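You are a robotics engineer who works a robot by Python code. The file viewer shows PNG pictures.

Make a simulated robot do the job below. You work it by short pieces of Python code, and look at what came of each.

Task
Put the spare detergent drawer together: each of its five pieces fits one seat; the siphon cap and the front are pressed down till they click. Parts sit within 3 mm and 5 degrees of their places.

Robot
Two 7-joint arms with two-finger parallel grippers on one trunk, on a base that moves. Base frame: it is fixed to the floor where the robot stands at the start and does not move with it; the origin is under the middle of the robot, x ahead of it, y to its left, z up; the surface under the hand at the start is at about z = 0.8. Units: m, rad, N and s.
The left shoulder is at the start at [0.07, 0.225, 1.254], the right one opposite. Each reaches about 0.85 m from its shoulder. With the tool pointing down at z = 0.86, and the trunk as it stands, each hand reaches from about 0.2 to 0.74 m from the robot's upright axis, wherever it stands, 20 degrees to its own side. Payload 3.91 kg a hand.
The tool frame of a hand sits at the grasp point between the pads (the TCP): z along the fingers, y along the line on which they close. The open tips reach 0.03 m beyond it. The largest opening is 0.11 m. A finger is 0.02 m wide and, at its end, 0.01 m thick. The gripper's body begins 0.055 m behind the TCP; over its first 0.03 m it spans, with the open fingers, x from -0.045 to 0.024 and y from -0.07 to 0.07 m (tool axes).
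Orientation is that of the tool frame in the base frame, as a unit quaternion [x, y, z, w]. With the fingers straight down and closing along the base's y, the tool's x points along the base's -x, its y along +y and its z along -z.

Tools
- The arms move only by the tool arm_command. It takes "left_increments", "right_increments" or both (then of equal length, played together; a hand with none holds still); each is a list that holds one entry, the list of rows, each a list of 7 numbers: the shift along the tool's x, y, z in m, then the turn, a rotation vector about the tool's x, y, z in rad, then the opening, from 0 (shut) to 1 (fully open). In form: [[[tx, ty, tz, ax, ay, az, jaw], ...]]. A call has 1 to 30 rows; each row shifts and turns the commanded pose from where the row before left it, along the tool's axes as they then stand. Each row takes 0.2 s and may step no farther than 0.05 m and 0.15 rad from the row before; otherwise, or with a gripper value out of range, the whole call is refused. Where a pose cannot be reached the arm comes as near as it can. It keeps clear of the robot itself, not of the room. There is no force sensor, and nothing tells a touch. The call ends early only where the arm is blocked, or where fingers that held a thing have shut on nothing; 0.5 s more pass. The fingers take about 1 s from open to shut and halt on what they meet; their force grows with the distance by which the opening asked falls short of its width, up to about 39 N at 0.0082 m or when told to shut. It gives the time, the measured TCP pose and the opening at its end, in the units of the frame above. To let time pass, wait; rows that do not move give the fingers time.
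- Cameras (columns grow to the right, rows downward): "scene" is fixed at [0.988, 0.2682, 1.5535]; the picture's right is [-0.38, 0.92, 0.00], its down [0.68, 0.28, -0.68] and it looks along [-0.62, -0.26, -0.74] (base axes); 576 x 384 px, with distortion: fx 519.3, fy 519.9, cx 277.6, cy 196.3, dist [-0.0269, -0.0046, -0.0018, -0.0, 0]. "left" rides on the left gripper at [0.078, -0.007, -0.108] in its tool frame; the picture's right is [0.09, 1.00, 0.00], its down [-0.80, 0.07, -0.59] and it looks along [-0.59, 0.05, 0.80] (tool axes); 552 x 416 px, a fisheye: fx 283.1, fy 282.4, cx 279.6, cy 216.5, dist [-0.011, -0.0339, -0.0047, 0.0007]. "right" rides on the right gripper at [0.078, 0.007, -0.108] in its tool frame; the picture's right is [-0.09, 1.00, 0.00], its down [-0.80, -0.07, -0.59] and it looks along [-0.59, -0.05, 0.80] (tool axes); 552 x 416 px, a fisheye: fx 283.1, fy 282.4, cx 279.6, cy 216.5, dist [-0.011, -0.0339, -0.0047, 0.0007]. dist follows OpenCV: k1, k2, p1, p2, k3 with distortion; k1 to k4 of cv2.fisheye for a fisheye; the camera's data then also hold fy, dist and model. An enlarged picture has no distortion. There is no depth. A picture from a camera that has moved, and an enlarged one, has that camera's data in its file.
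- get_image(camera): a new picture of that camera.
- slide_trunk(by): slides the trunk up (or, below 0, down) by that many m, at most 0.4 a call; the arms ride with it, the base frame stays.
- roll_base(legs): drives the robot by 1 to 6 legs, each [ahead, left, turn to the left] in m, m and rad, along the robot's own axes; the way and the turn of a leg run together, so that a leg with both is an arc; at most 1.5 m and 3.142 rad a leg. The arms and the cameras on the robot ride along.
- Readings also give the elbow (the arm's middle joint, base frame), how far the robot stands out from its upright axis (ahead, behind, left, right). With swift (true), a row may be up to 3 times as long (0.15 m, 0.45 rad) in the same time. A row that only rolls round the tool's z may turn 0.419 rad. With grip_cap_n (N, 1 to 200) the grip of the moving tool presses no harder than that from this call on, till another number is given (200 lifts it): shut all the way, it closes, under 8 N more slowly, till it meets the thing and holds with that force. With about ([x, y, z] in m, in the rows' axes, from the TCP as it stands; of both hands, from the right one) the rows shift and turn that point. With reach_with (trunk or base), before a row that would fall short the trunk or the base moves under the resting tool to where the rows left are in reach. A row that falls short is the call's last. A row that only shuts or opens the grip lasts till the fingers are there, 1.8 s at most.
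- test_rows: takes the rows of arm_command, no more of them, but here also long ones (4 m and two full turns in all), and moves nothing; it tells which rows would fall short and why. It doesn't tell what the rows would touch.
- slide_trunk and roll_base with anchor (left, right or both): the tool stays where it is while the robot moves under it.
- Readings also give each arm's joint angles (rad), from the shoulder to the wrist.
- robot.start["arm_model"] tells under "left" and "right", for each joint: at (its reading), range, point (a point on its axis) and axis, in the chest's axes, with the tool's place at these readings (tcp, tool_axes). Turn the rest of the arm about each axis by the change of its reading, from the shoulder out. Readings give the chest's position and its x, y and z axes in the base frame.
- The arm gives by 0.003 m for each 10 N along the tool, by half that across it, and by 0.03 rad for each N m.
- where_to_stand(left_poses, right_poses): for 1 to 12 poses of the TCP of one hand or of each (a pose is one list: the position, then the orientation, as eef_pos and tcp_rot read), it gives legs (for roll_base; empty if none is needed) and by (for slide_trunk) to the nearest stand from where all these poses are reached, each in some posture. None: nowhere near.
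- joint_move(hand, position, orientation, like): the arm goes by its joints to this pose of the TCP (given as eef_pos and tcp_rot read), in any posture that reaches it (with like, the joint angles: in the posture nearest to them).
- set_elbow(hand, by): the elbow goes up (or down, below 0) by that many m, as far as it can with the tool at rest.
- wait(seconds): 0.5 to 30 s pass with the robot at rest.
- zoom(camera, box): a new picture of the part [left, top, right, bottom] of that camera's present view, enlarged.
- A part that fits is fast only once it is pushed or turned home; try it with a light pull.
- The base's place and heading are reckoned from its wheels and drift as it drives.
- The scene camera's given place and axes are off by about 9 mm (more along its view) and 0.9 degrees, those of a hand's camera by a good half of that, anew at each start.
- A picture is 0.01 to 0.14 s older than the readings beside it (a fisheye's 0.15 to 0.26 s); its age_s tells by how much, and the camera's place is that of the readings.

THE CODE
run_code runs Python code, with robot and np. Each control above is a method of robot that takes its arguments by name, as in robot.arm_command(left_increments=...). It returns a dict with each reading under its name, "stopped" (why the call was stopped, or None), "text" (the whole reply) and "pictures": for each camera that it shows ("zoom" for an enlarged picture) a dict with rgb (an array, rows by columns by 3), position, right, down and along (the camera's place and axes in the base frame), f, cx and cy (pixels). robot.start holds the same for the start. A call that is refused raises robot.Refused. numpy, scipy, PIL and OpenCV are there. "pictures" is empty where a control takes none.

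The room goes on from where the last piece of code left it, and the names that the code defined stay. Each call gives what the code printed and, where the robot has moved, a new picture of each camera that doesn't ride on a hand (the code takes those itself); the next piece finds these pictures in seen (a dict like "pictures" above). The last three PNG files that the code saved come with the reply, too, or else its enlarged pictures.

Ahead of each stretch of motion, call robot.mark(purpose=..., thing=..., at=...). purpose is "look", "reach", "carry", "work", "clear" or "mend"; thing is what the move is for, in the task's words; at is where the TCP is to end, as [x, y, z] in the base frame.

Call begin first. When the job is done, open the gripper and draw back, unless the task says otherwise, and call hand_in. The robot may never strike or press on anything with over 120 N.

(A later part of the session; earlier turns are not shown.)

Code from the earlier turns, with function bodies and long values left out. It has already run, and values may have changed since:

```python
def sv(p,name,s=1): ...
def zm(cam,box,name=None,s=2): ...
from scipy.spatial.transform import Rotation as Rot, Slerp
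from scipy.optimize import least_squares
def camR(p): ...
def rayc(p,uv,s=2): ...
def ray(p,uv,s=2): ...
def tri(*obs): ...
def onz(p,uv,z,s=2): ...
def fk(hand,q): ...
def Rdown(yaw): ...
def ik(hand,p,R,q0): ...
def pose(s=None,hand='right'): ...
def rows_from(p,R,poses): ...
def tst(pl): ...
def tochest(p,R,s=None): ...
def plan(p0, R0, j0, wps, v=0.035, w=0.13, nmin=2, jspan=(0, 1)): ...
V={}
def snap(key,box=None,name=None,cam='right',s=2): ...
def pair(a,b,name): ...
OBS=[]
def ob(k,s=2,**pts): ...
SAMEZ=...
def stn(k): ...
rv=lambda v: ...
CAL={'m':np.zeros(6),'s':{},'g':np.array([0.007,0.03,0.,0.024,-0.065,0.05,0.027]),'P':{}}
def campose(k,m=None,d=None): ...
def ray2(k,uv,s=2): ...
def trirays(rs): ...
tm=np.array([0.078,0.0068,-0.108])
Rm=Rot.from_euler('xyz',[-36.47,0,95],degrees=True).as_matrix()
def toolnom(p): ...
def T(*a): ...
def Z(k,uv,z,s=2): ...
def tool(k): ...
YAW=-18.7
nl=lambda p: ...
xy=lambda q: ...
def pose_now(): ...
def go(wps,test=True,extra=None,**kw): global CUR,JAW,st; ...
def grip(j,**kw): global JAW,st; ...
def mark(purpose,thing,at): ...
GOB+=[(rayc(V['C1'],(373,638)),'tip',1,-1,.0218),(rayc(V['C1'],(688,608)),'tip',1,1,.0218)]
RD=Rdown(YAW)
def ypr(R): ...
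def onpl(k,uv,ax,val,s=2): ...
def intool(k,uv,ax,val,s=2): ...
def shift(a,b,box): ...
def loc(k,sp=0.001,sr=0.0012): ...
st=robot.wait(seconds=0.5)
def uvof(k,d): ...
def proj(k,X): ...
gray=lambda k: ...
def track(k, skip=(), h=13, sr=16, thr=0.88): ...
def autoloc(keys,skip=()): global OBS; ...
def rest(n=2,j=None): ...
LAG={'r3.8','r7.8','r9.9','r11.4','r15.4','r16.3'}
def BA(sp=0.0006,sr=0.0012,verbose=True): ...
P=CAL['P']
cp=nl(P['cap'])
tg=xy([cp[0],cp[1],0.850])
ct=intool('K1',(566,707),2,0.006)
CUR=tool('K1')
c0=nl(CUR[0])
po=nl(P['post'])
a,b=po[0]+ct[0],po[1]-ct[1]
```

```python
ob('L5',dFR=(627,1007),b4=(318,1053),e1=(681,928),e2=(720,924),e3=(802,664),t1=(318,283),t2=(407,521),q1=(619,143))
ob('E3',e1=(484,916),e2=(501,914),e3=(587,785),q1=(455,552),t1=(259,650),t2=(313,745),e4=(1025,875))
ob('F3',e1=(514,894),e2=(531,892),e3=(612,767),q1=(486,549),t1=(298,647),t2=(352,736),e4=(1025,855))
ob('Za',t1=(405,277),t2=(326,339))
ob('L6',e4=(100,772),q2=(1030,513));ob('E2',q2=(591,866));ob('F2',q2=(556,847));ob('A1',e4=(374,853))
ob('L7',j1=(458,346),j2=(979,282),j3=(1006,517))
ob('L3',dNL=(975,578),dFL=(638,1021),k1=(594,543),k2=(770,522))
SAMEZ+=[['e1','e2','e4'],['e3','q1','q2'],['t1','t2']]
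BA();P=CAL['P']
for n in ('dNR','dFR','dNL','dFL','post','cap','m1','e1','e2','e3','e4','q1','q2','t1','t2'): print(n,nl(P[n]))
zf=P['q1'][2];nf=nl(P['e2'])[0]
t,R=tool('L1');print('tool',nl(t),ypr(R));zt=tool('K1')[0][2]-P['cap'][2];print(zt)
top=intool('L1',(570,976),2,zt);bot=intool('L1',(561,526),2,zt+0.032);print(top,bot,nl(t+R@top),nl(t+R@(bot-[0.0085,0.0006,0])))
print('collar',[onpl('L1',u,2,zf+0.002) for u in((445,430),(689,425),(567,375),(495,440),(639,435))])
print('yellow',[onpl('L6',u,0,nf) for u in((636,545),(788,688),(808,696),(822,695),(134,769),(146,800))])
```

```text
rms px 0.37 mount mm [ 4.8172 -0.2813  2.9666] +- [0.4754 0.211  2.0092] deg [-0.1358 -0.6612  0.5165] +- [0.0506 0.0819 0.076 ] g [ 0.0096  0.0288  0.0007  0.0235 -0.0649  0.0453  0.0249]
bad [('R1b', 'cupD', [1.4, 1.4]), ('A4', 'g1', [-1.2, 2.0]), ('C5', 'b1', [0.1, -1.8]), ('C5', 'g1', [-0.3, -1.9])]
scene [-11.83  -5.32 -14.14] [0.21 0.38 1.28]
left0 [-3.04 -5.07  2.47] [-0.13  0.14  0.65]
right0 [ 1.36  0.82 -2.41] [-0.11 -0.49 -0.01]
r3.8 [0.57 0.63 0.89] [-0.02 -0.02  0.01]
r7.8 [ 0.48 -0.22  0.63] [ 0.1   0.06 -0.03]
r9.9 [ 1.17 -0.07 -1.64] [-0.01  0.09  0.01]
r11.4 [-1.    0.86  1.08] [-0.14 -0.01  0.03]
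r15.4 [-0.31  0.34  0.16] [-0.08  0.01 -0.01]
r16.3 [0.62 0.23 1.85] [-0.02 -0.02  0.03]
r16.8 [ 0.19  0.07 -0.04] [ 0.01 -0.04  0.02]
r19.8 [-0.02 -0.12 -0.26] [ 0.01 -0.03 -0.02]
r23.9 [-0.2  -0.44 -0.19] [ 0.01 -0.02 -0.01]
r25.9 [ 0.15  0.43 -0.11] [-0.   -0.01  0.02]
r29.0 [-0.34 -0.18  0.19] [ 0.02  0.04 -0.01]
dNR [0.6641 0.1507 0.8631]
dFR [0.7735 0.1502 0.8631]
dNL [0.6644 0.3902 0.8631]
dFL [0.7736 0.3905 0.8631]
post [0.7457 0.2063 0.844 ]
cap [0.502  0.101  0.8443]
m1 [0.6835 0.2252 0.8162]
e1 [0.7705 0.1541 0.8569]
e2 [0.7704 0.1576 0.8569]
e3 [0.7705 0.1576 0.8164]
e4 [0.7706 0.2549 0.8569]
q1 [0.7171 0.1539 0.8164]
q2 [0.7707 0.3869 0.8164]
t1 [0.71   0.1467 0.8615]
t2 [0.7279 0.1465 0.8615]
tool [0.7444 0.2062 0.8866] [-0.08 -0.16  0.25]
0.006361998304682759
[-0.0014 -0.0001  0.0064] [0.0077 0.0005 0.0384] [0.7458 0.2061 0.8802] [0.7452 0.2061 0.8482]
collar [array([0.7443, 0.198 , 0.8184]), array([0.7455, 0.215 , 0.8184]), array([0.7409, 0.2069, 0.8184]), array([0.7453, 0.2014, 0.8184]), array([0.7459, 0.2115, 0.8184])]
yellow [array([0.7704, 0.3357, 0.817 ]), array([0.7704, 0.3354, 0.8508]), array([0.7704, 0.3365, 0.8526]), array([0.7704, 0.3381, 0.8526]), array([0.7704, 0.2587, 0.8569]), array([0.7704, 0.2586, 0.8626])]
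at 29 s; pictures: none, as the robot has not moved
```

```python
CUR=tool('L1');c0=nl(CUR[0]);a,b=c0[0]+0.0003,c0[1]+0.00025;RC=CUR[1]
mark('carry','siphon cap',xy([a,b,0.872]))
go([(xy([a,b,0.8845]),RC,0),(xy([a,b,0.873]),RC,0)],v=0.005)
if nl(pose()[0])[2]<0.8755:
    mark('work','siphon cap',xy([a,b,0.857]))
    go([(xy([a,b,0.8505]),RC,0)],v=0.005,extra=rest(2))
snap('M1',[232,120,328,240],'a.png');snap('M2',[90,15,250,285]);snap('M3',[320,40,510,280]);snap('M4',[230,30,380,150])
autoloc(['M2','M3','M4'],skip=('post',))
```

```text
rows 4 stop None nl [0.7453 0.2071 0.8737] err mm [0.7 0.6 0.7] rot err deg [-0.01  0.03  0.03] open 0.0158 q [1.368, 1.148, -2.03, 0.969, -0.97, 0.271, 2.225] chest [0.141, 0.3307, 1.3234]
rows 8 stop None nl [0.7448 0.2064 0.8585] err mm [ 0.2 -0.1  8. ] rot err deg [-0.03  0.14 -0.08] open 0.0158 q [1.309, 1.103, -2.023, 0.902, -0.932, 0.3, 2.231] chest [0.1378, 0.3317, 1.3245]
loc M2 n 20 rms 0.71 d [ 0.1  0.2 -1. ] tool [0.7449 0.2066 0.8569] [-0.13 -0.06  0.12]
loc M2 n 17 rms 0.44 d [ 0.1  0.2 -0.9] tool [0.7449 0.2066 0.8569] [-0.15 -0.09  0.1 ]
['dNR', 'j1', 'j2', 'j3', 'b4', 'e3', 't1', 't2', 'q1', 'k4', 'dFL', 'q2', 'j3', 'm1', 'm2', 'm3', 'm4']
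at 32 s; pictures: scene, a.png
```

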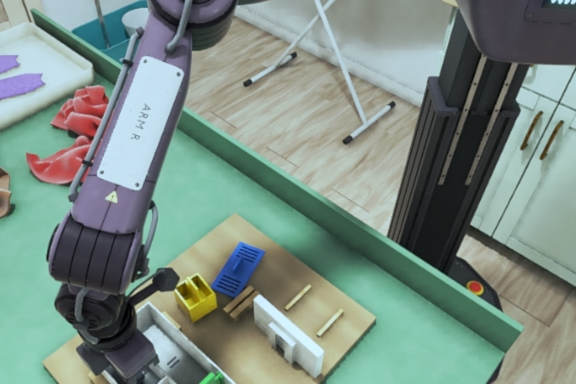

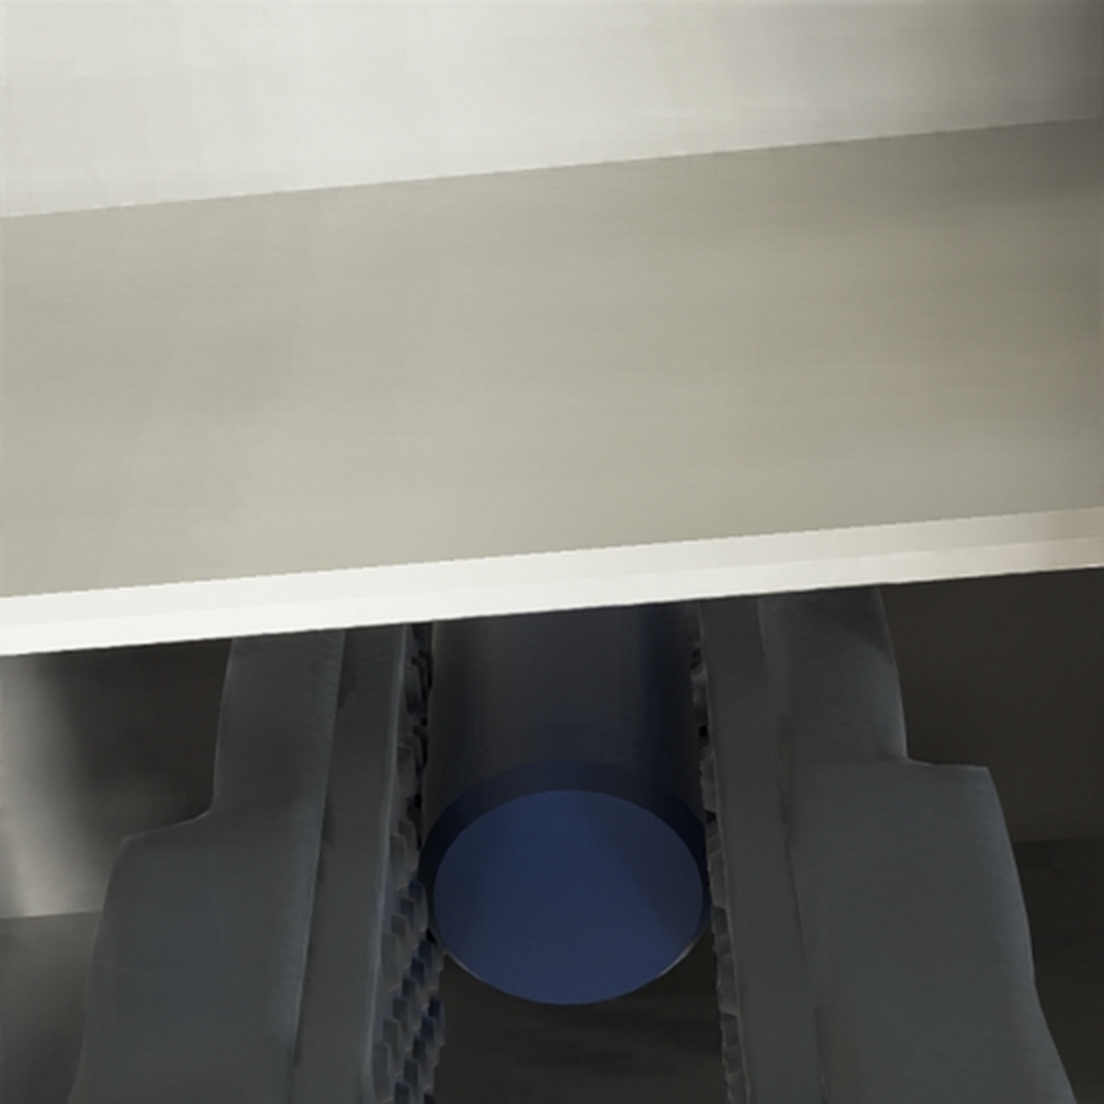

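```python
print(intool('M1',(568,897),0,-0.0014))
mark('work','siphon cap',xy([a,b,0.859]))
go([(xy([a,b,0.853]),RC,0)],v=0.005,nmin=1)
if st['chest position'][0]<0.1408 and nl(pose()[0])[2]<0.8595:
    go([(xy([a,b,0.8592]),RC,0)],v=0.004,extra=rest(2))
snap('N1',[232,120,328,240],'a.png');snap('N2',[90,15,250,285]);snap('N3',[320,40,510,280]);snap('N4',[230,30,380,150])
autoloc(['N2','N3','N4'],skip=('post',))
print(shift('M1','N1',(215,380,355,510)))
pair('M2','N2','b.png')
```

```text
[-0.0014 -0.0001  0.0064]
rows 2 stop None nl [0.7448 0.2064 0.8585] err mm [ 0.2 -0.1  5.5] rot err deg [-0.03  0.14 -0.08] open 0.0158 q [1.311, 1.107, -2.023, 0.908, -0.934, 0.298, 2.231] chest [0.1384, 0.3308, 1.3232]
rows 5 stop None nl [0.7454 0.2073 0.8594] err mm [0.7 0.9 0.2] rot err deg [-0.26  0.1  -0.08] open 0.0158 q [1.321, 1.117, -2.019, 0.929, -0.942, 0.281, 2.231] chest [0.1411, 0.3301, 1.3227]
loc N2 n 20 rms 1.19 d [-0.2 -1.1 -2.2] tool [0.7451 0.2065 0.8571] [0.08 0.02 0.13]
loc N2 n 14 rms 0.68 d [-0.3 -0.9 -2.1] tool [0.745  0.2066 0.8571] [-0.16 -0.13  0.09]
['dNR', 'j1', 'j2', 'j3', 'e3', 't1', 't2', 'q1', 'dFL', 'q2', 'm1', 'm2', 'm3', 'm4']
(array([0.0322, 0.025 ], dtype=float32), 0.9977802287218394)
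at 34 s; pictures: scene, a.png, b.png
```

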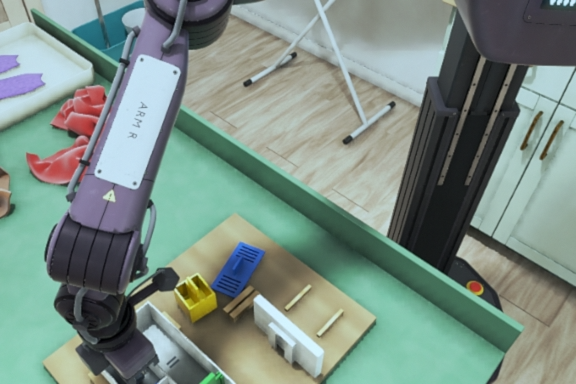

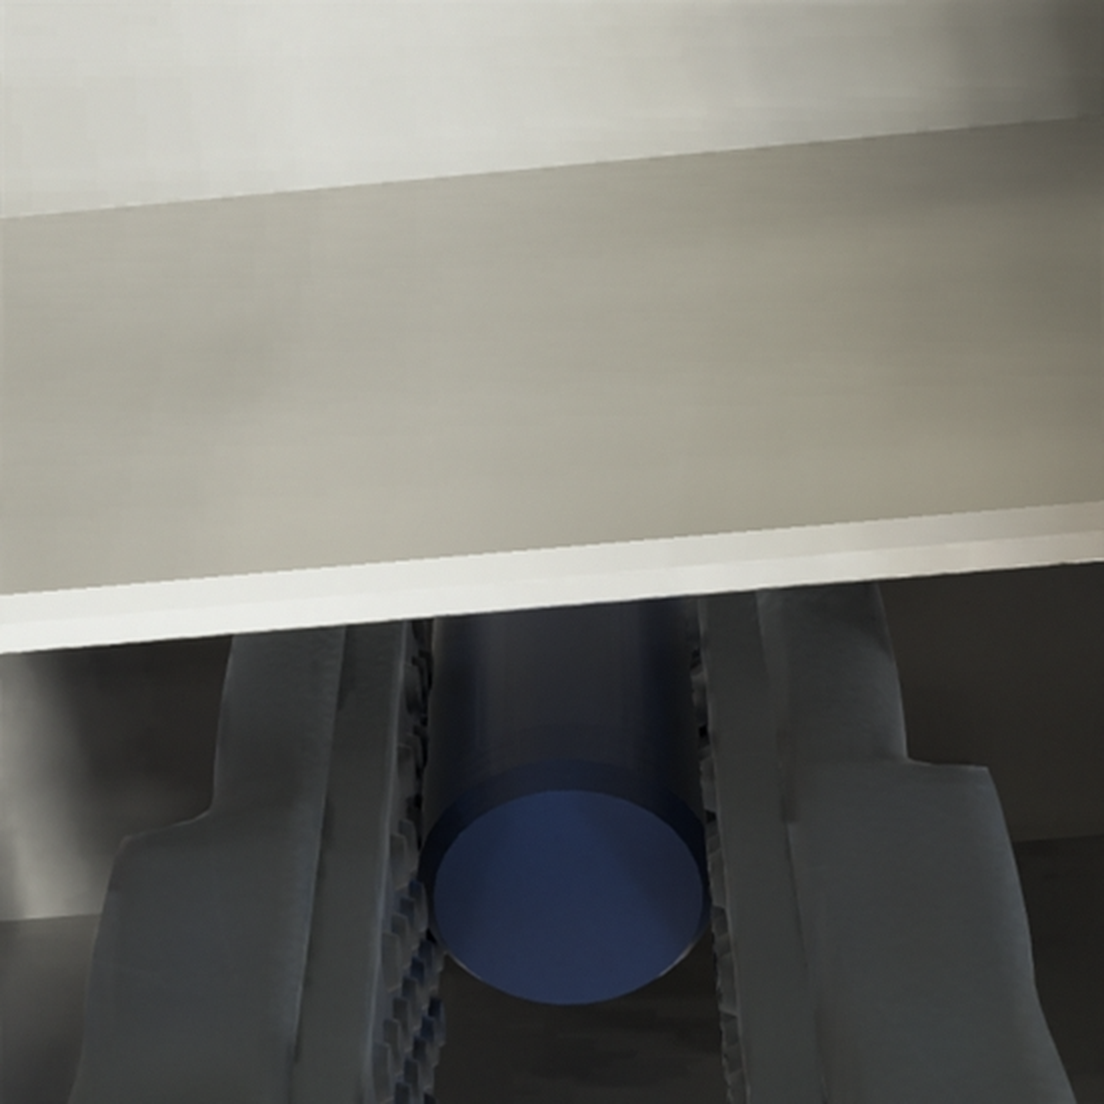

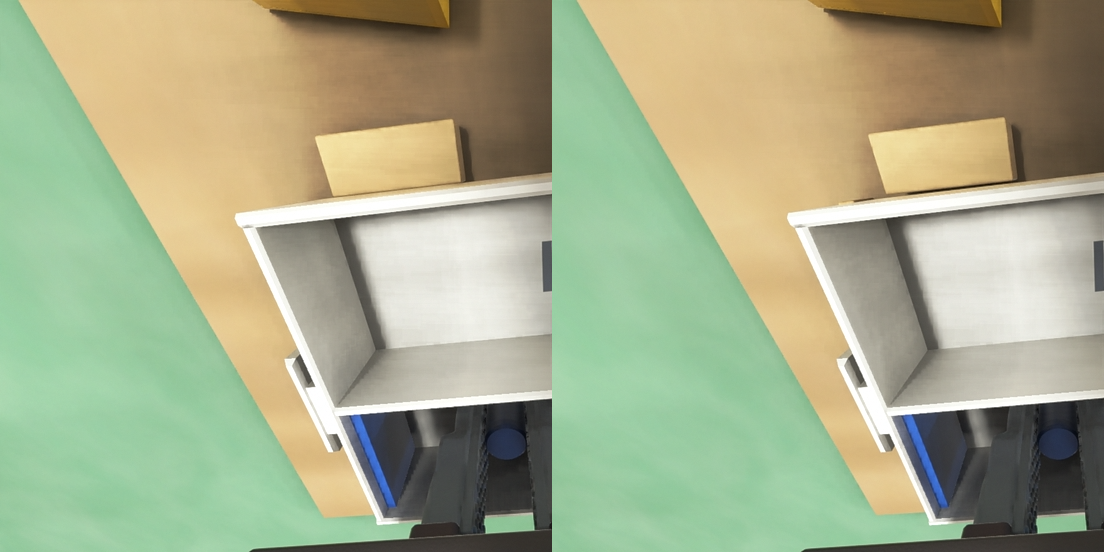

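```python
OBS=[o for o in OBS if not o[0].startswith('N')]
GONE=('v','cap','post')
DRW=('d','m','e','q','t');BRD=('b','j','k','r','cup','g','s','f')
mark('clear','siphon cap',xy([a,b,0.90]))
go([(xy([a,b,0.8568]),RC,0)],v=0.005,nmin=1,extra=rest(1,0.28))
gc=(P['g2']+P['g4'])/2;d=P['g4']-P['g1'];gy=np.degrees(np.arctan2(d[1],d[0]));print(nl(gc),gy,np.linalg.norm(d),np.linalg.norm(P['g2']-P['g1']))
tb=T(('Zb',(599,324)),('B5',(609,712)),('C2',(547,463)),('A2',(374,175)));print(nl(tb[0]),tb[1])
g=nl(gc);RG=Rdown(gy)
mark('reach','blue grate',xy([g[0],g[1],0.848]))
go([(xy([a,b,0.895]),RD,0.28),(xy([0.71,0.2,0.925]),Rdown(-16),0.28),(xy([0.56,0.187,0.923]),Rdown(-4),0.24),(xy([g[0],g[1],0.878]),RG,0.22)],v=0.032,extra=rest(2,0.22))
snap('O',None,'a.png');snap('O1',[205,75,355,225],'b.png');snap('O2',[330,20,520,260]);snap('O3',[60,30,230,260]);snap('OS',[70,284,220,384],'c.png',cam='scene')
autoloc(['O1','O2','O3'],skip=DRW)
```

```text
rows 3 stop None nl [0.7458 0.2071 0.8578] err mm [1.1 0.7 1. ] rot err deg [-0.03  0.14 -0.08] open 0.0307 q [1.314, 1.112, -2.019, 0.915, -0.939, 0.293, 2.227] chest [0.1408, 0.3302, 1.3228]
[0.5103 0.1824 0.8157] -1.392909971681955 0.10429460093293763 0.049299664083976645
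[0.5101 0.182  0.834 ] [0.28 0.41 0.38 0.32]
rows 13 stop None nl [0.5104 0.1846 0.8808] err mm [0.1 2.2 2.8] rot err deg [-0.29 -0.22 -0.33] open 0.0248 q [1.463, 1.766, -2.157, 1.993, -0.915, -0.25, 2.142] chest [0.1386, 0.3297, 1.3243]
loc O1 n 7 rms 0.26 d [ 0.1 -0.8 -1.1] tool [0.5104 0.1838 0.8797] [-0.29 -0.11 16.95]
loc O1 n 7 rms 0.26 d [ 0.1 -0.8 -1.1] tool [0.5104 0.1838 0.8797] [-0.29 -0.11 16.95]
['g1', 'g2', 'g2', 'r23', 'r24', 'g1', 'b1']
at 37 s; pictures: scene, a.png, b.png, c.png
```

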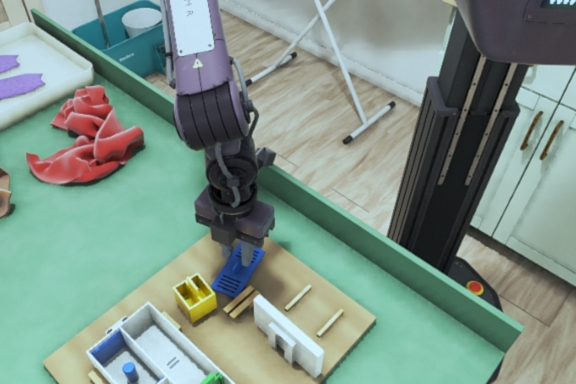

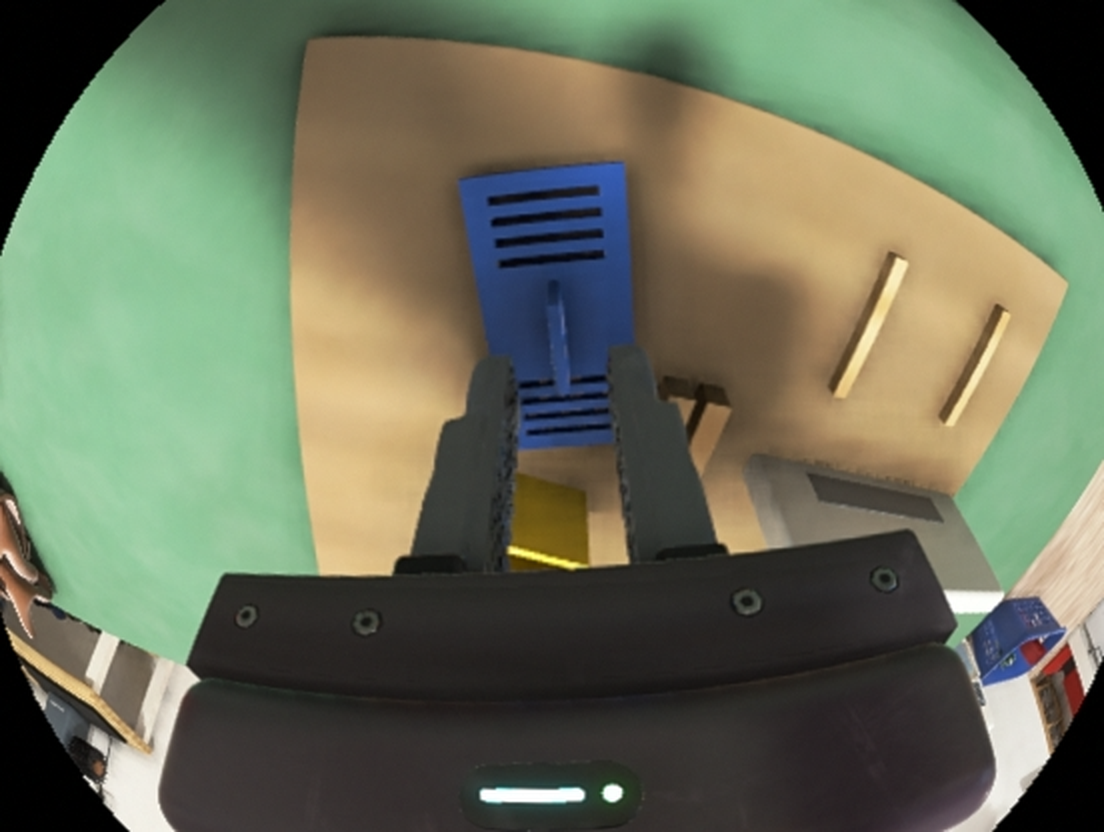

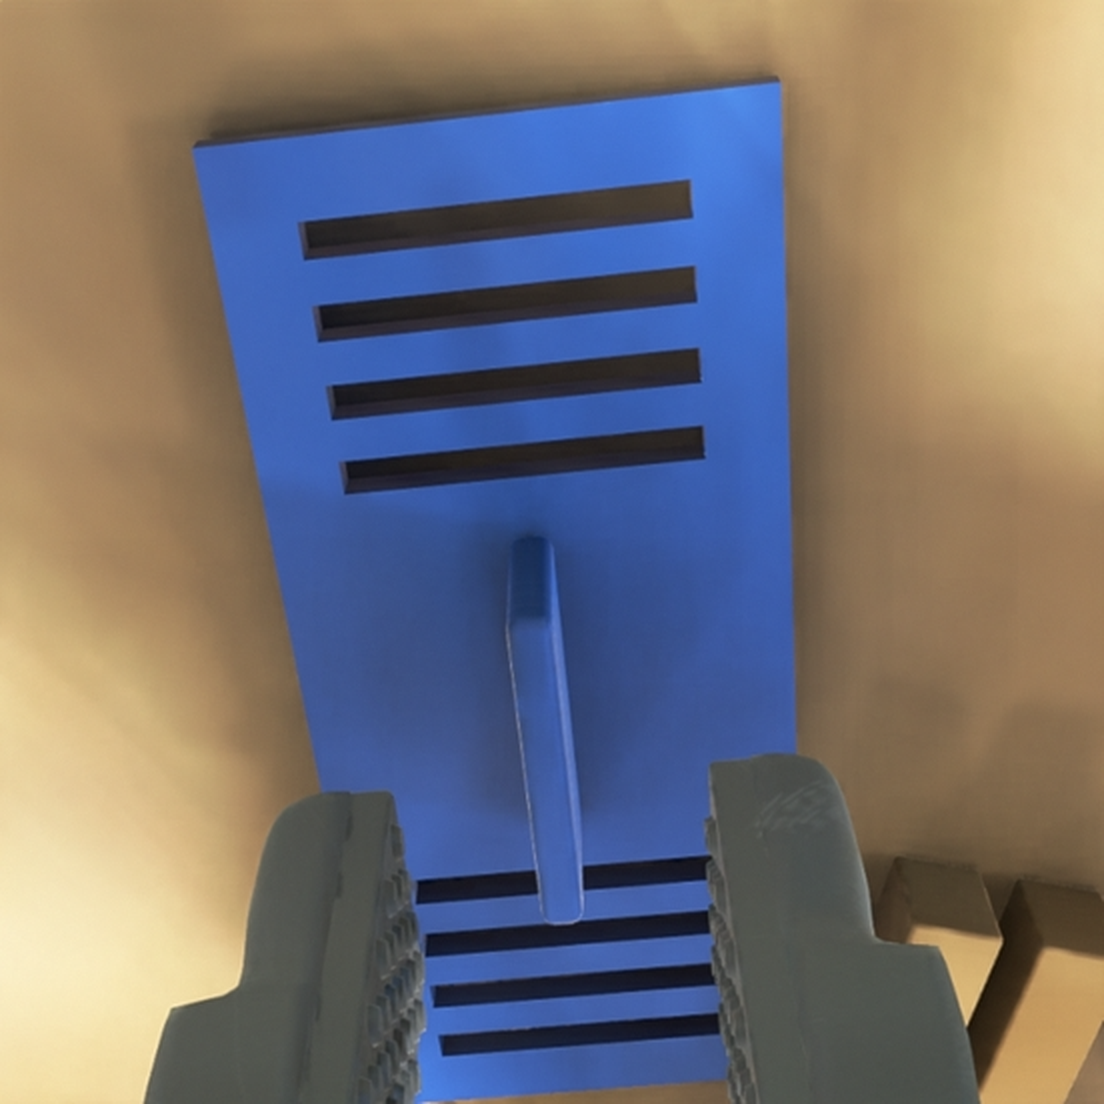

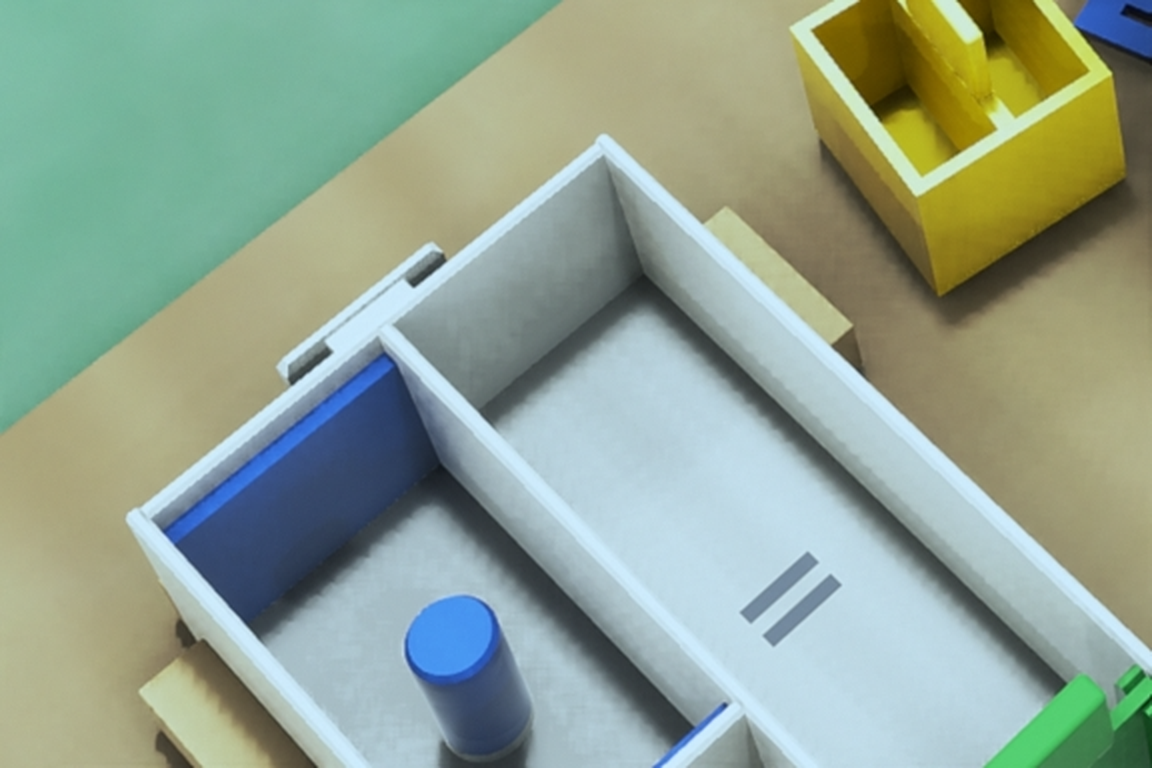

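```python
ob('O1',g1=(193,148),g2=(780,82));loc('O1')
zg=P['g1'][2]
print([onpl('O1',u,2,zg) for u in((193,148),(780,82),(298,222),(690,180),(705,457),(344,494),(439,1036),(441,1056))])
CUR=tool('O1')
tg=xy([g[0],g[1],0.848])
mark('reach','blue grate',tg)
go([(tg,RG,0.17)],v=0.015)
grip(0.0)
snap('P1',[190,75,370,255],'a.png');snap('P2',[340,60,540,280]);snap('P3',[60,10,230,260])
autoloc(['P2','P3'],skip=DRW+('g','s'))
```

```text
loc O1 n 9 rms 0.31 d [ 0.1 -0.8 -1.1] tool [0.5105 0.1838 0.8798] [-0.29 -0.11 16.95]
[array([0.4678, 0.1433, 0.8158]), array([0.4531, 0.1904, 0.8158]), array([0.4718, 0.1527, 0.8158]), array([0.4619, 0.185 , 0.8158]), array([0.4847, 0.1921, 0.8158]), array([0.4948, 0.1597, 0.8158]), array([0.556 , 0.1788, 0.8158]), array([0.5588, 0.1795, 0.8158])]
rows 4 stop None nl [0.5109 0.184  0.8476] err mm [ 0.6  1.6 -0.4] rot err deg [0.22 0.43 0.13] open 0.0188 q [1.41, 1.676, -2.227, 1.915, -0.78, -0.225, 2.133] chest [0.1389, 0.3298, 1.3243]
grip None 0.0029 [0.5115 0.1815 0.8486] err mm [ 1.2 -0.9  0.6] rot err deg [0.11 0.4  0.36]
loc P2 n 2 rms 0.26 d [-0.4 -0.2 -0.8] tool [0.5102 0.1825 0.8485] [ 0.18  0.4  17.48]
loc P2 n 2 rms 0.26 d [-0.4 -0.2 -0.8] tool [0.5102 0.1825 0.8485] [ 0.18  0.4  17.48]
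['r24', 'b1']
at 39 s; pictures: scene, a.png
```

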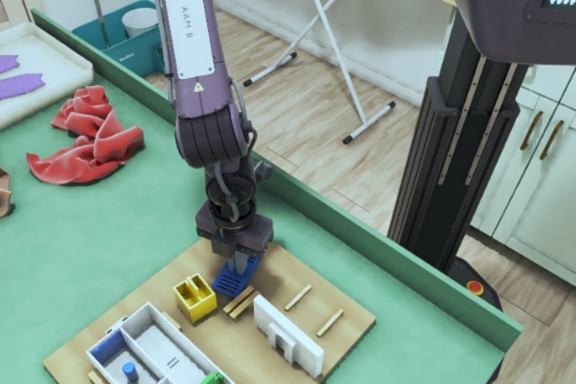

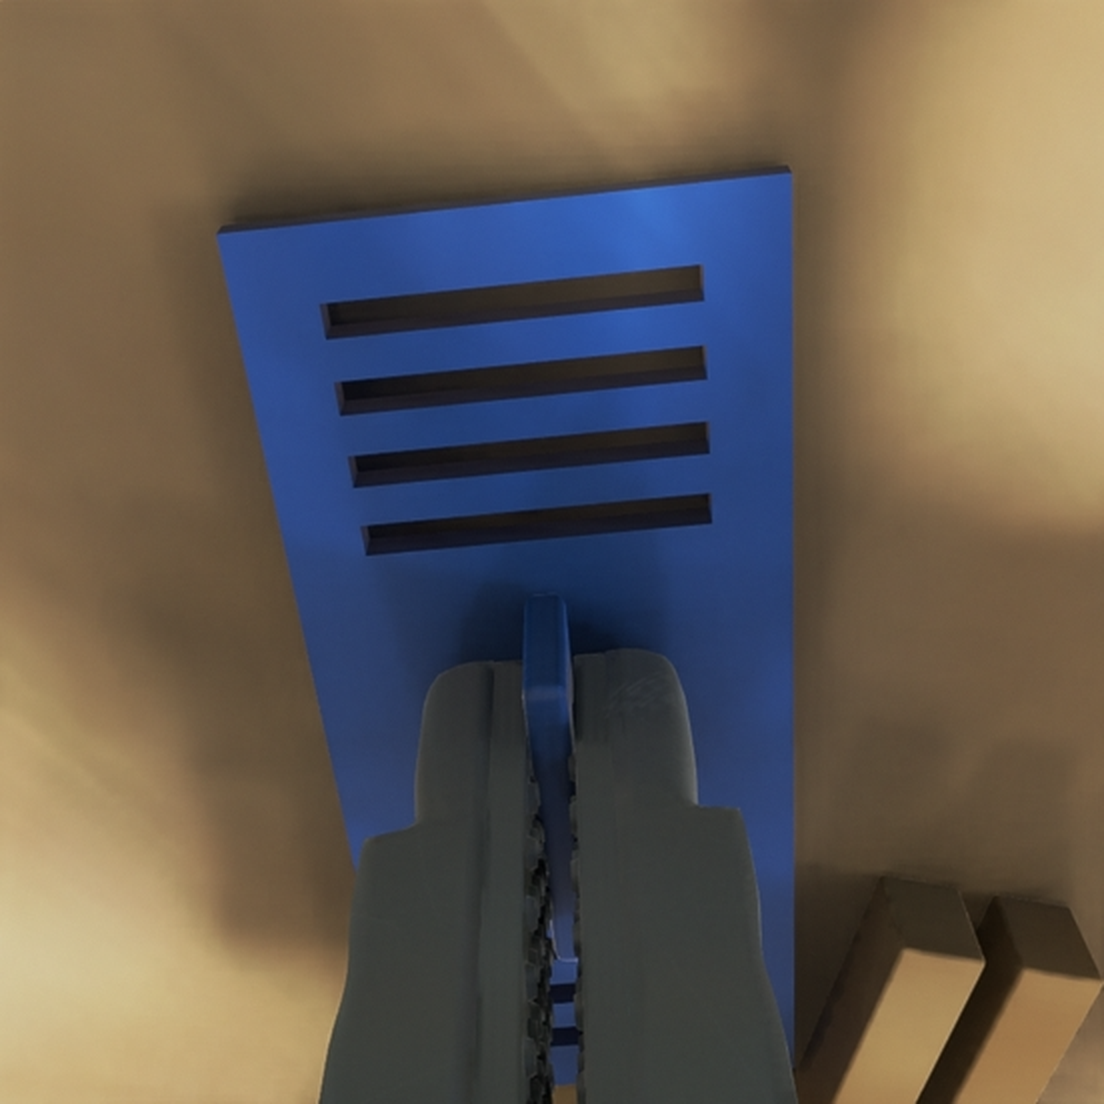

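```python
GONE=('v','cap','post','g','s')
Gw=[Z('O1',u,zg) for u in((193,148),(780,82),(298,222),(690,180),(705,457),(344,494))]
Rg=Rot.from_euler('z',gy,degrees=True).as_matrix();Gm=np.array([Rg.T@(p-gc) for p in Gw]);print(Gm)
def pnp_tool(k,M,uvs,t0,R0,st_=0.002,sr=0.02):
    m=CAL['m'];tc=tm+m[:3];Rc_=rv(m[3:])@Rm;D=np.array([rayc(V[k],u) for u in uvs])
    def f(x):
        X=(M@(rv(x[3:])@R0).T+t0+x[:3]-tc)@Rc_
        return np.r_[((X[:,:2]/X[:,2:]-D[:,:2]/D[:,2:])*V[k]['f']/0.5).ravel(),x[:3]/st_,x[3:]/sr]
    r=least_squares(f,np.zeros(6),x_scale=0.001);print('pnp rms',0.5*np.sqrt((r.fun[:-6]**2).mean()),'d mm',r.x[:3]*1000,'deg',np.degrees(r.x[3:]))
    return t0+r.x[:3],rv(r.x[3:])@R0
t,R=tool('P1')
ht,hR=pnp_tool('P1',Gm,[(217,234),(792,172),(319,304),(702,264),(712,522),(366,555)],R.T@(gc-t),R.T@Rg,0.0007,0.007)
print(ht,np.degrees(Rot.from_matrix(hR@np.diag([-1.,1,-1])).as_rotvec()))
def tool_for(pos_nl,yaw):
    Ro=Rot.from_euler('z',yaw,degrees=True).as_matrix();R=Ro@hR.T;return xy(pos_nl)-R@ht,R
CUR=tool('P1');c0=nl(CUR[0])
tg,RT=tool_for([0.746,0.2063,0.873],YAW+90)
mark('carry','blue grate',tg)
go([(xy([c0[0],c0[1],0.878]),CUR[1],0),(xy([0.535,0.183,0.922]),Rdown(8),0),(xy([0.70,0.2,0.93]),Rdown(63),0),(tg+[0,0,0.012],RT,0),(tg,RT,0)],v=0.03,extra=rest(2))
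snap('Q',None,'a.png');snap('Q1',[190,55,370,235],'b.png');snap('QS',[70,284,220,384],'c.png',cam='scene')
```

```text
[[-0.0522 -0.0247  0.    ]
 [-0.0522  0.0246  0.    ]
 [-0.0456 -0.017   0.    ]
 [-0.0455  0.0168  0.    ]
 [-0.0216  0.0169  0.    ]
 [-0.0215 -0.0171  0.    ]]
pnp rms 0.22365930883159119 d mm [-0.3341  0.2198 -0.5445] deg [-0.0333  0.1208 -0.3487]
[-0.0006  0.      0.0322] [ 0.2005 -0.2448 -0.18  ]
rows 16 stop None nl [0.7472 0.2069 0.9054] err mm [1.1 1.1 0.2] rot err deg [ 0.18 -0.29 -0.08] open 0.0028 q [1.354, 1.208, -1.857, 1.005, -1.107, 0.185, 0.59] chest [0.1411, 0.3307, 1.3251]
at 43 s; pictures: scene, a.png, b.png, c.png
```

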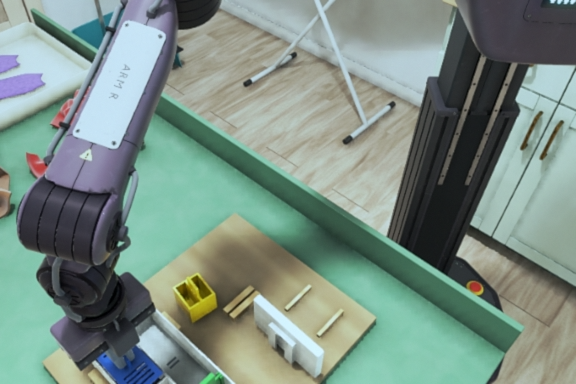

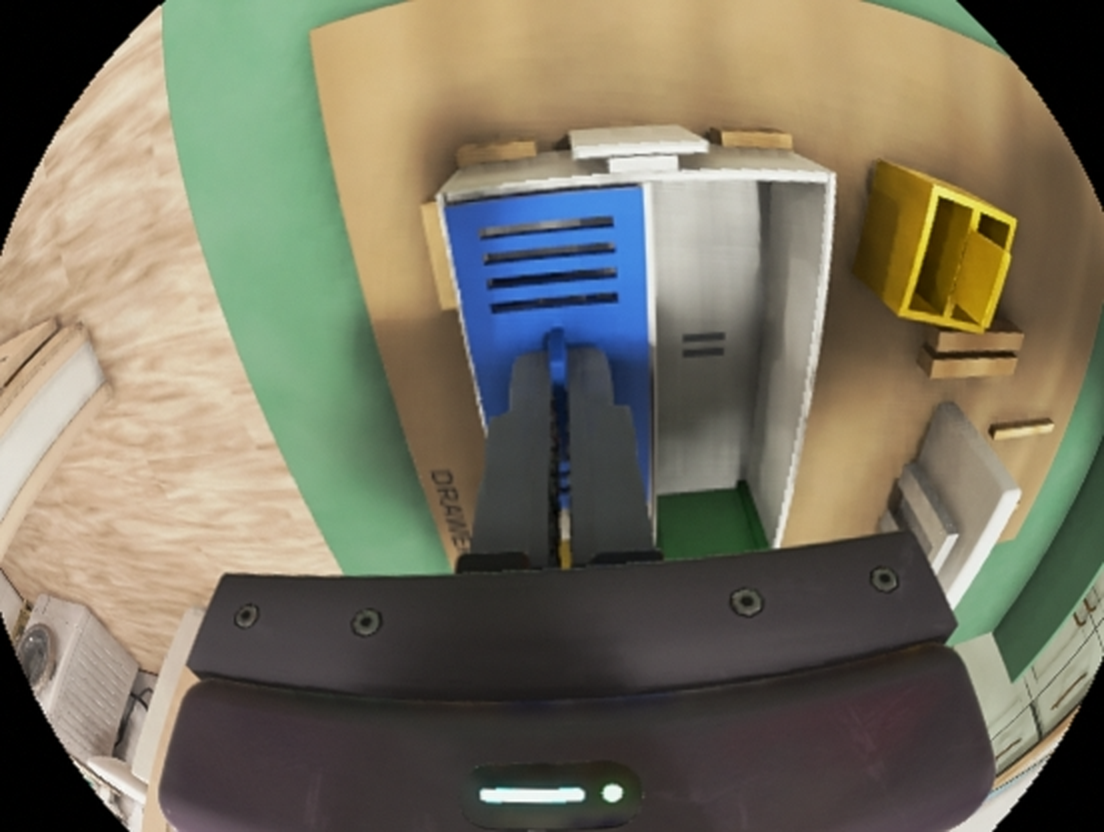

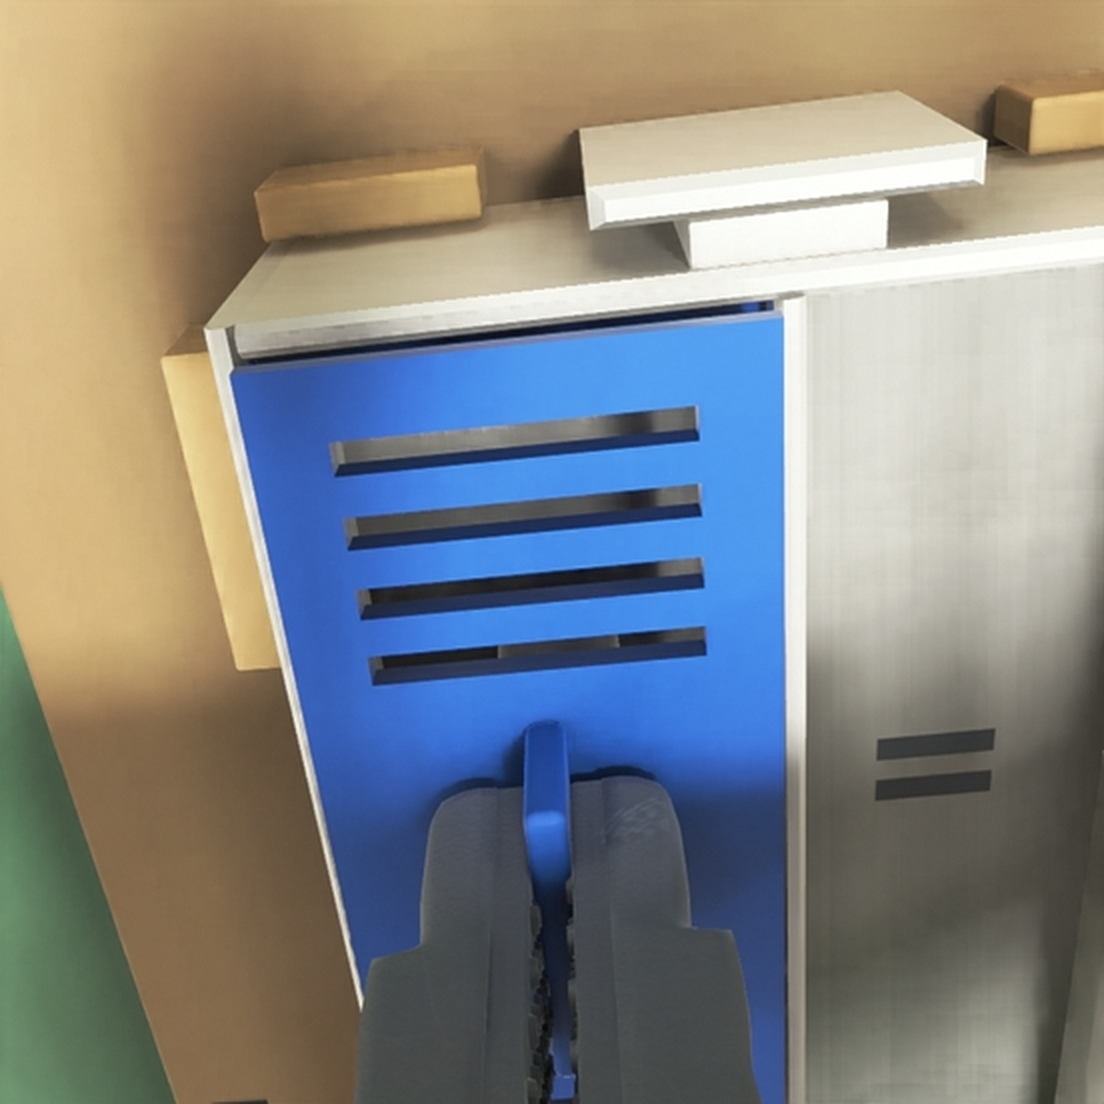

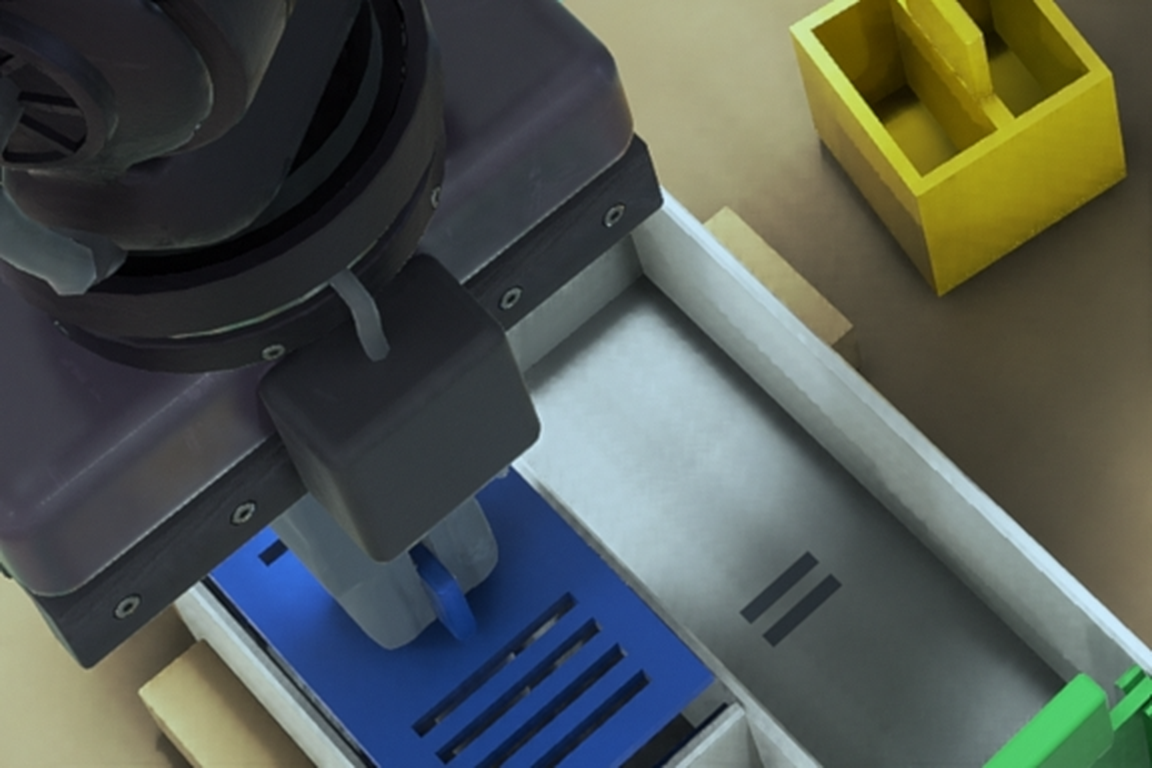

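```python
snap('Q2',[315,55,445,200],'a.png');snap('Q3',[420,70,520,195],'b.png');snap('Q4',[300,170,420,285],'c.png');snap('Q5',[432,195,520,310]);snap('Q6',[140,5,260,125])
```

```text
at 43 s; pictures: a.png, b.png, c.png
```

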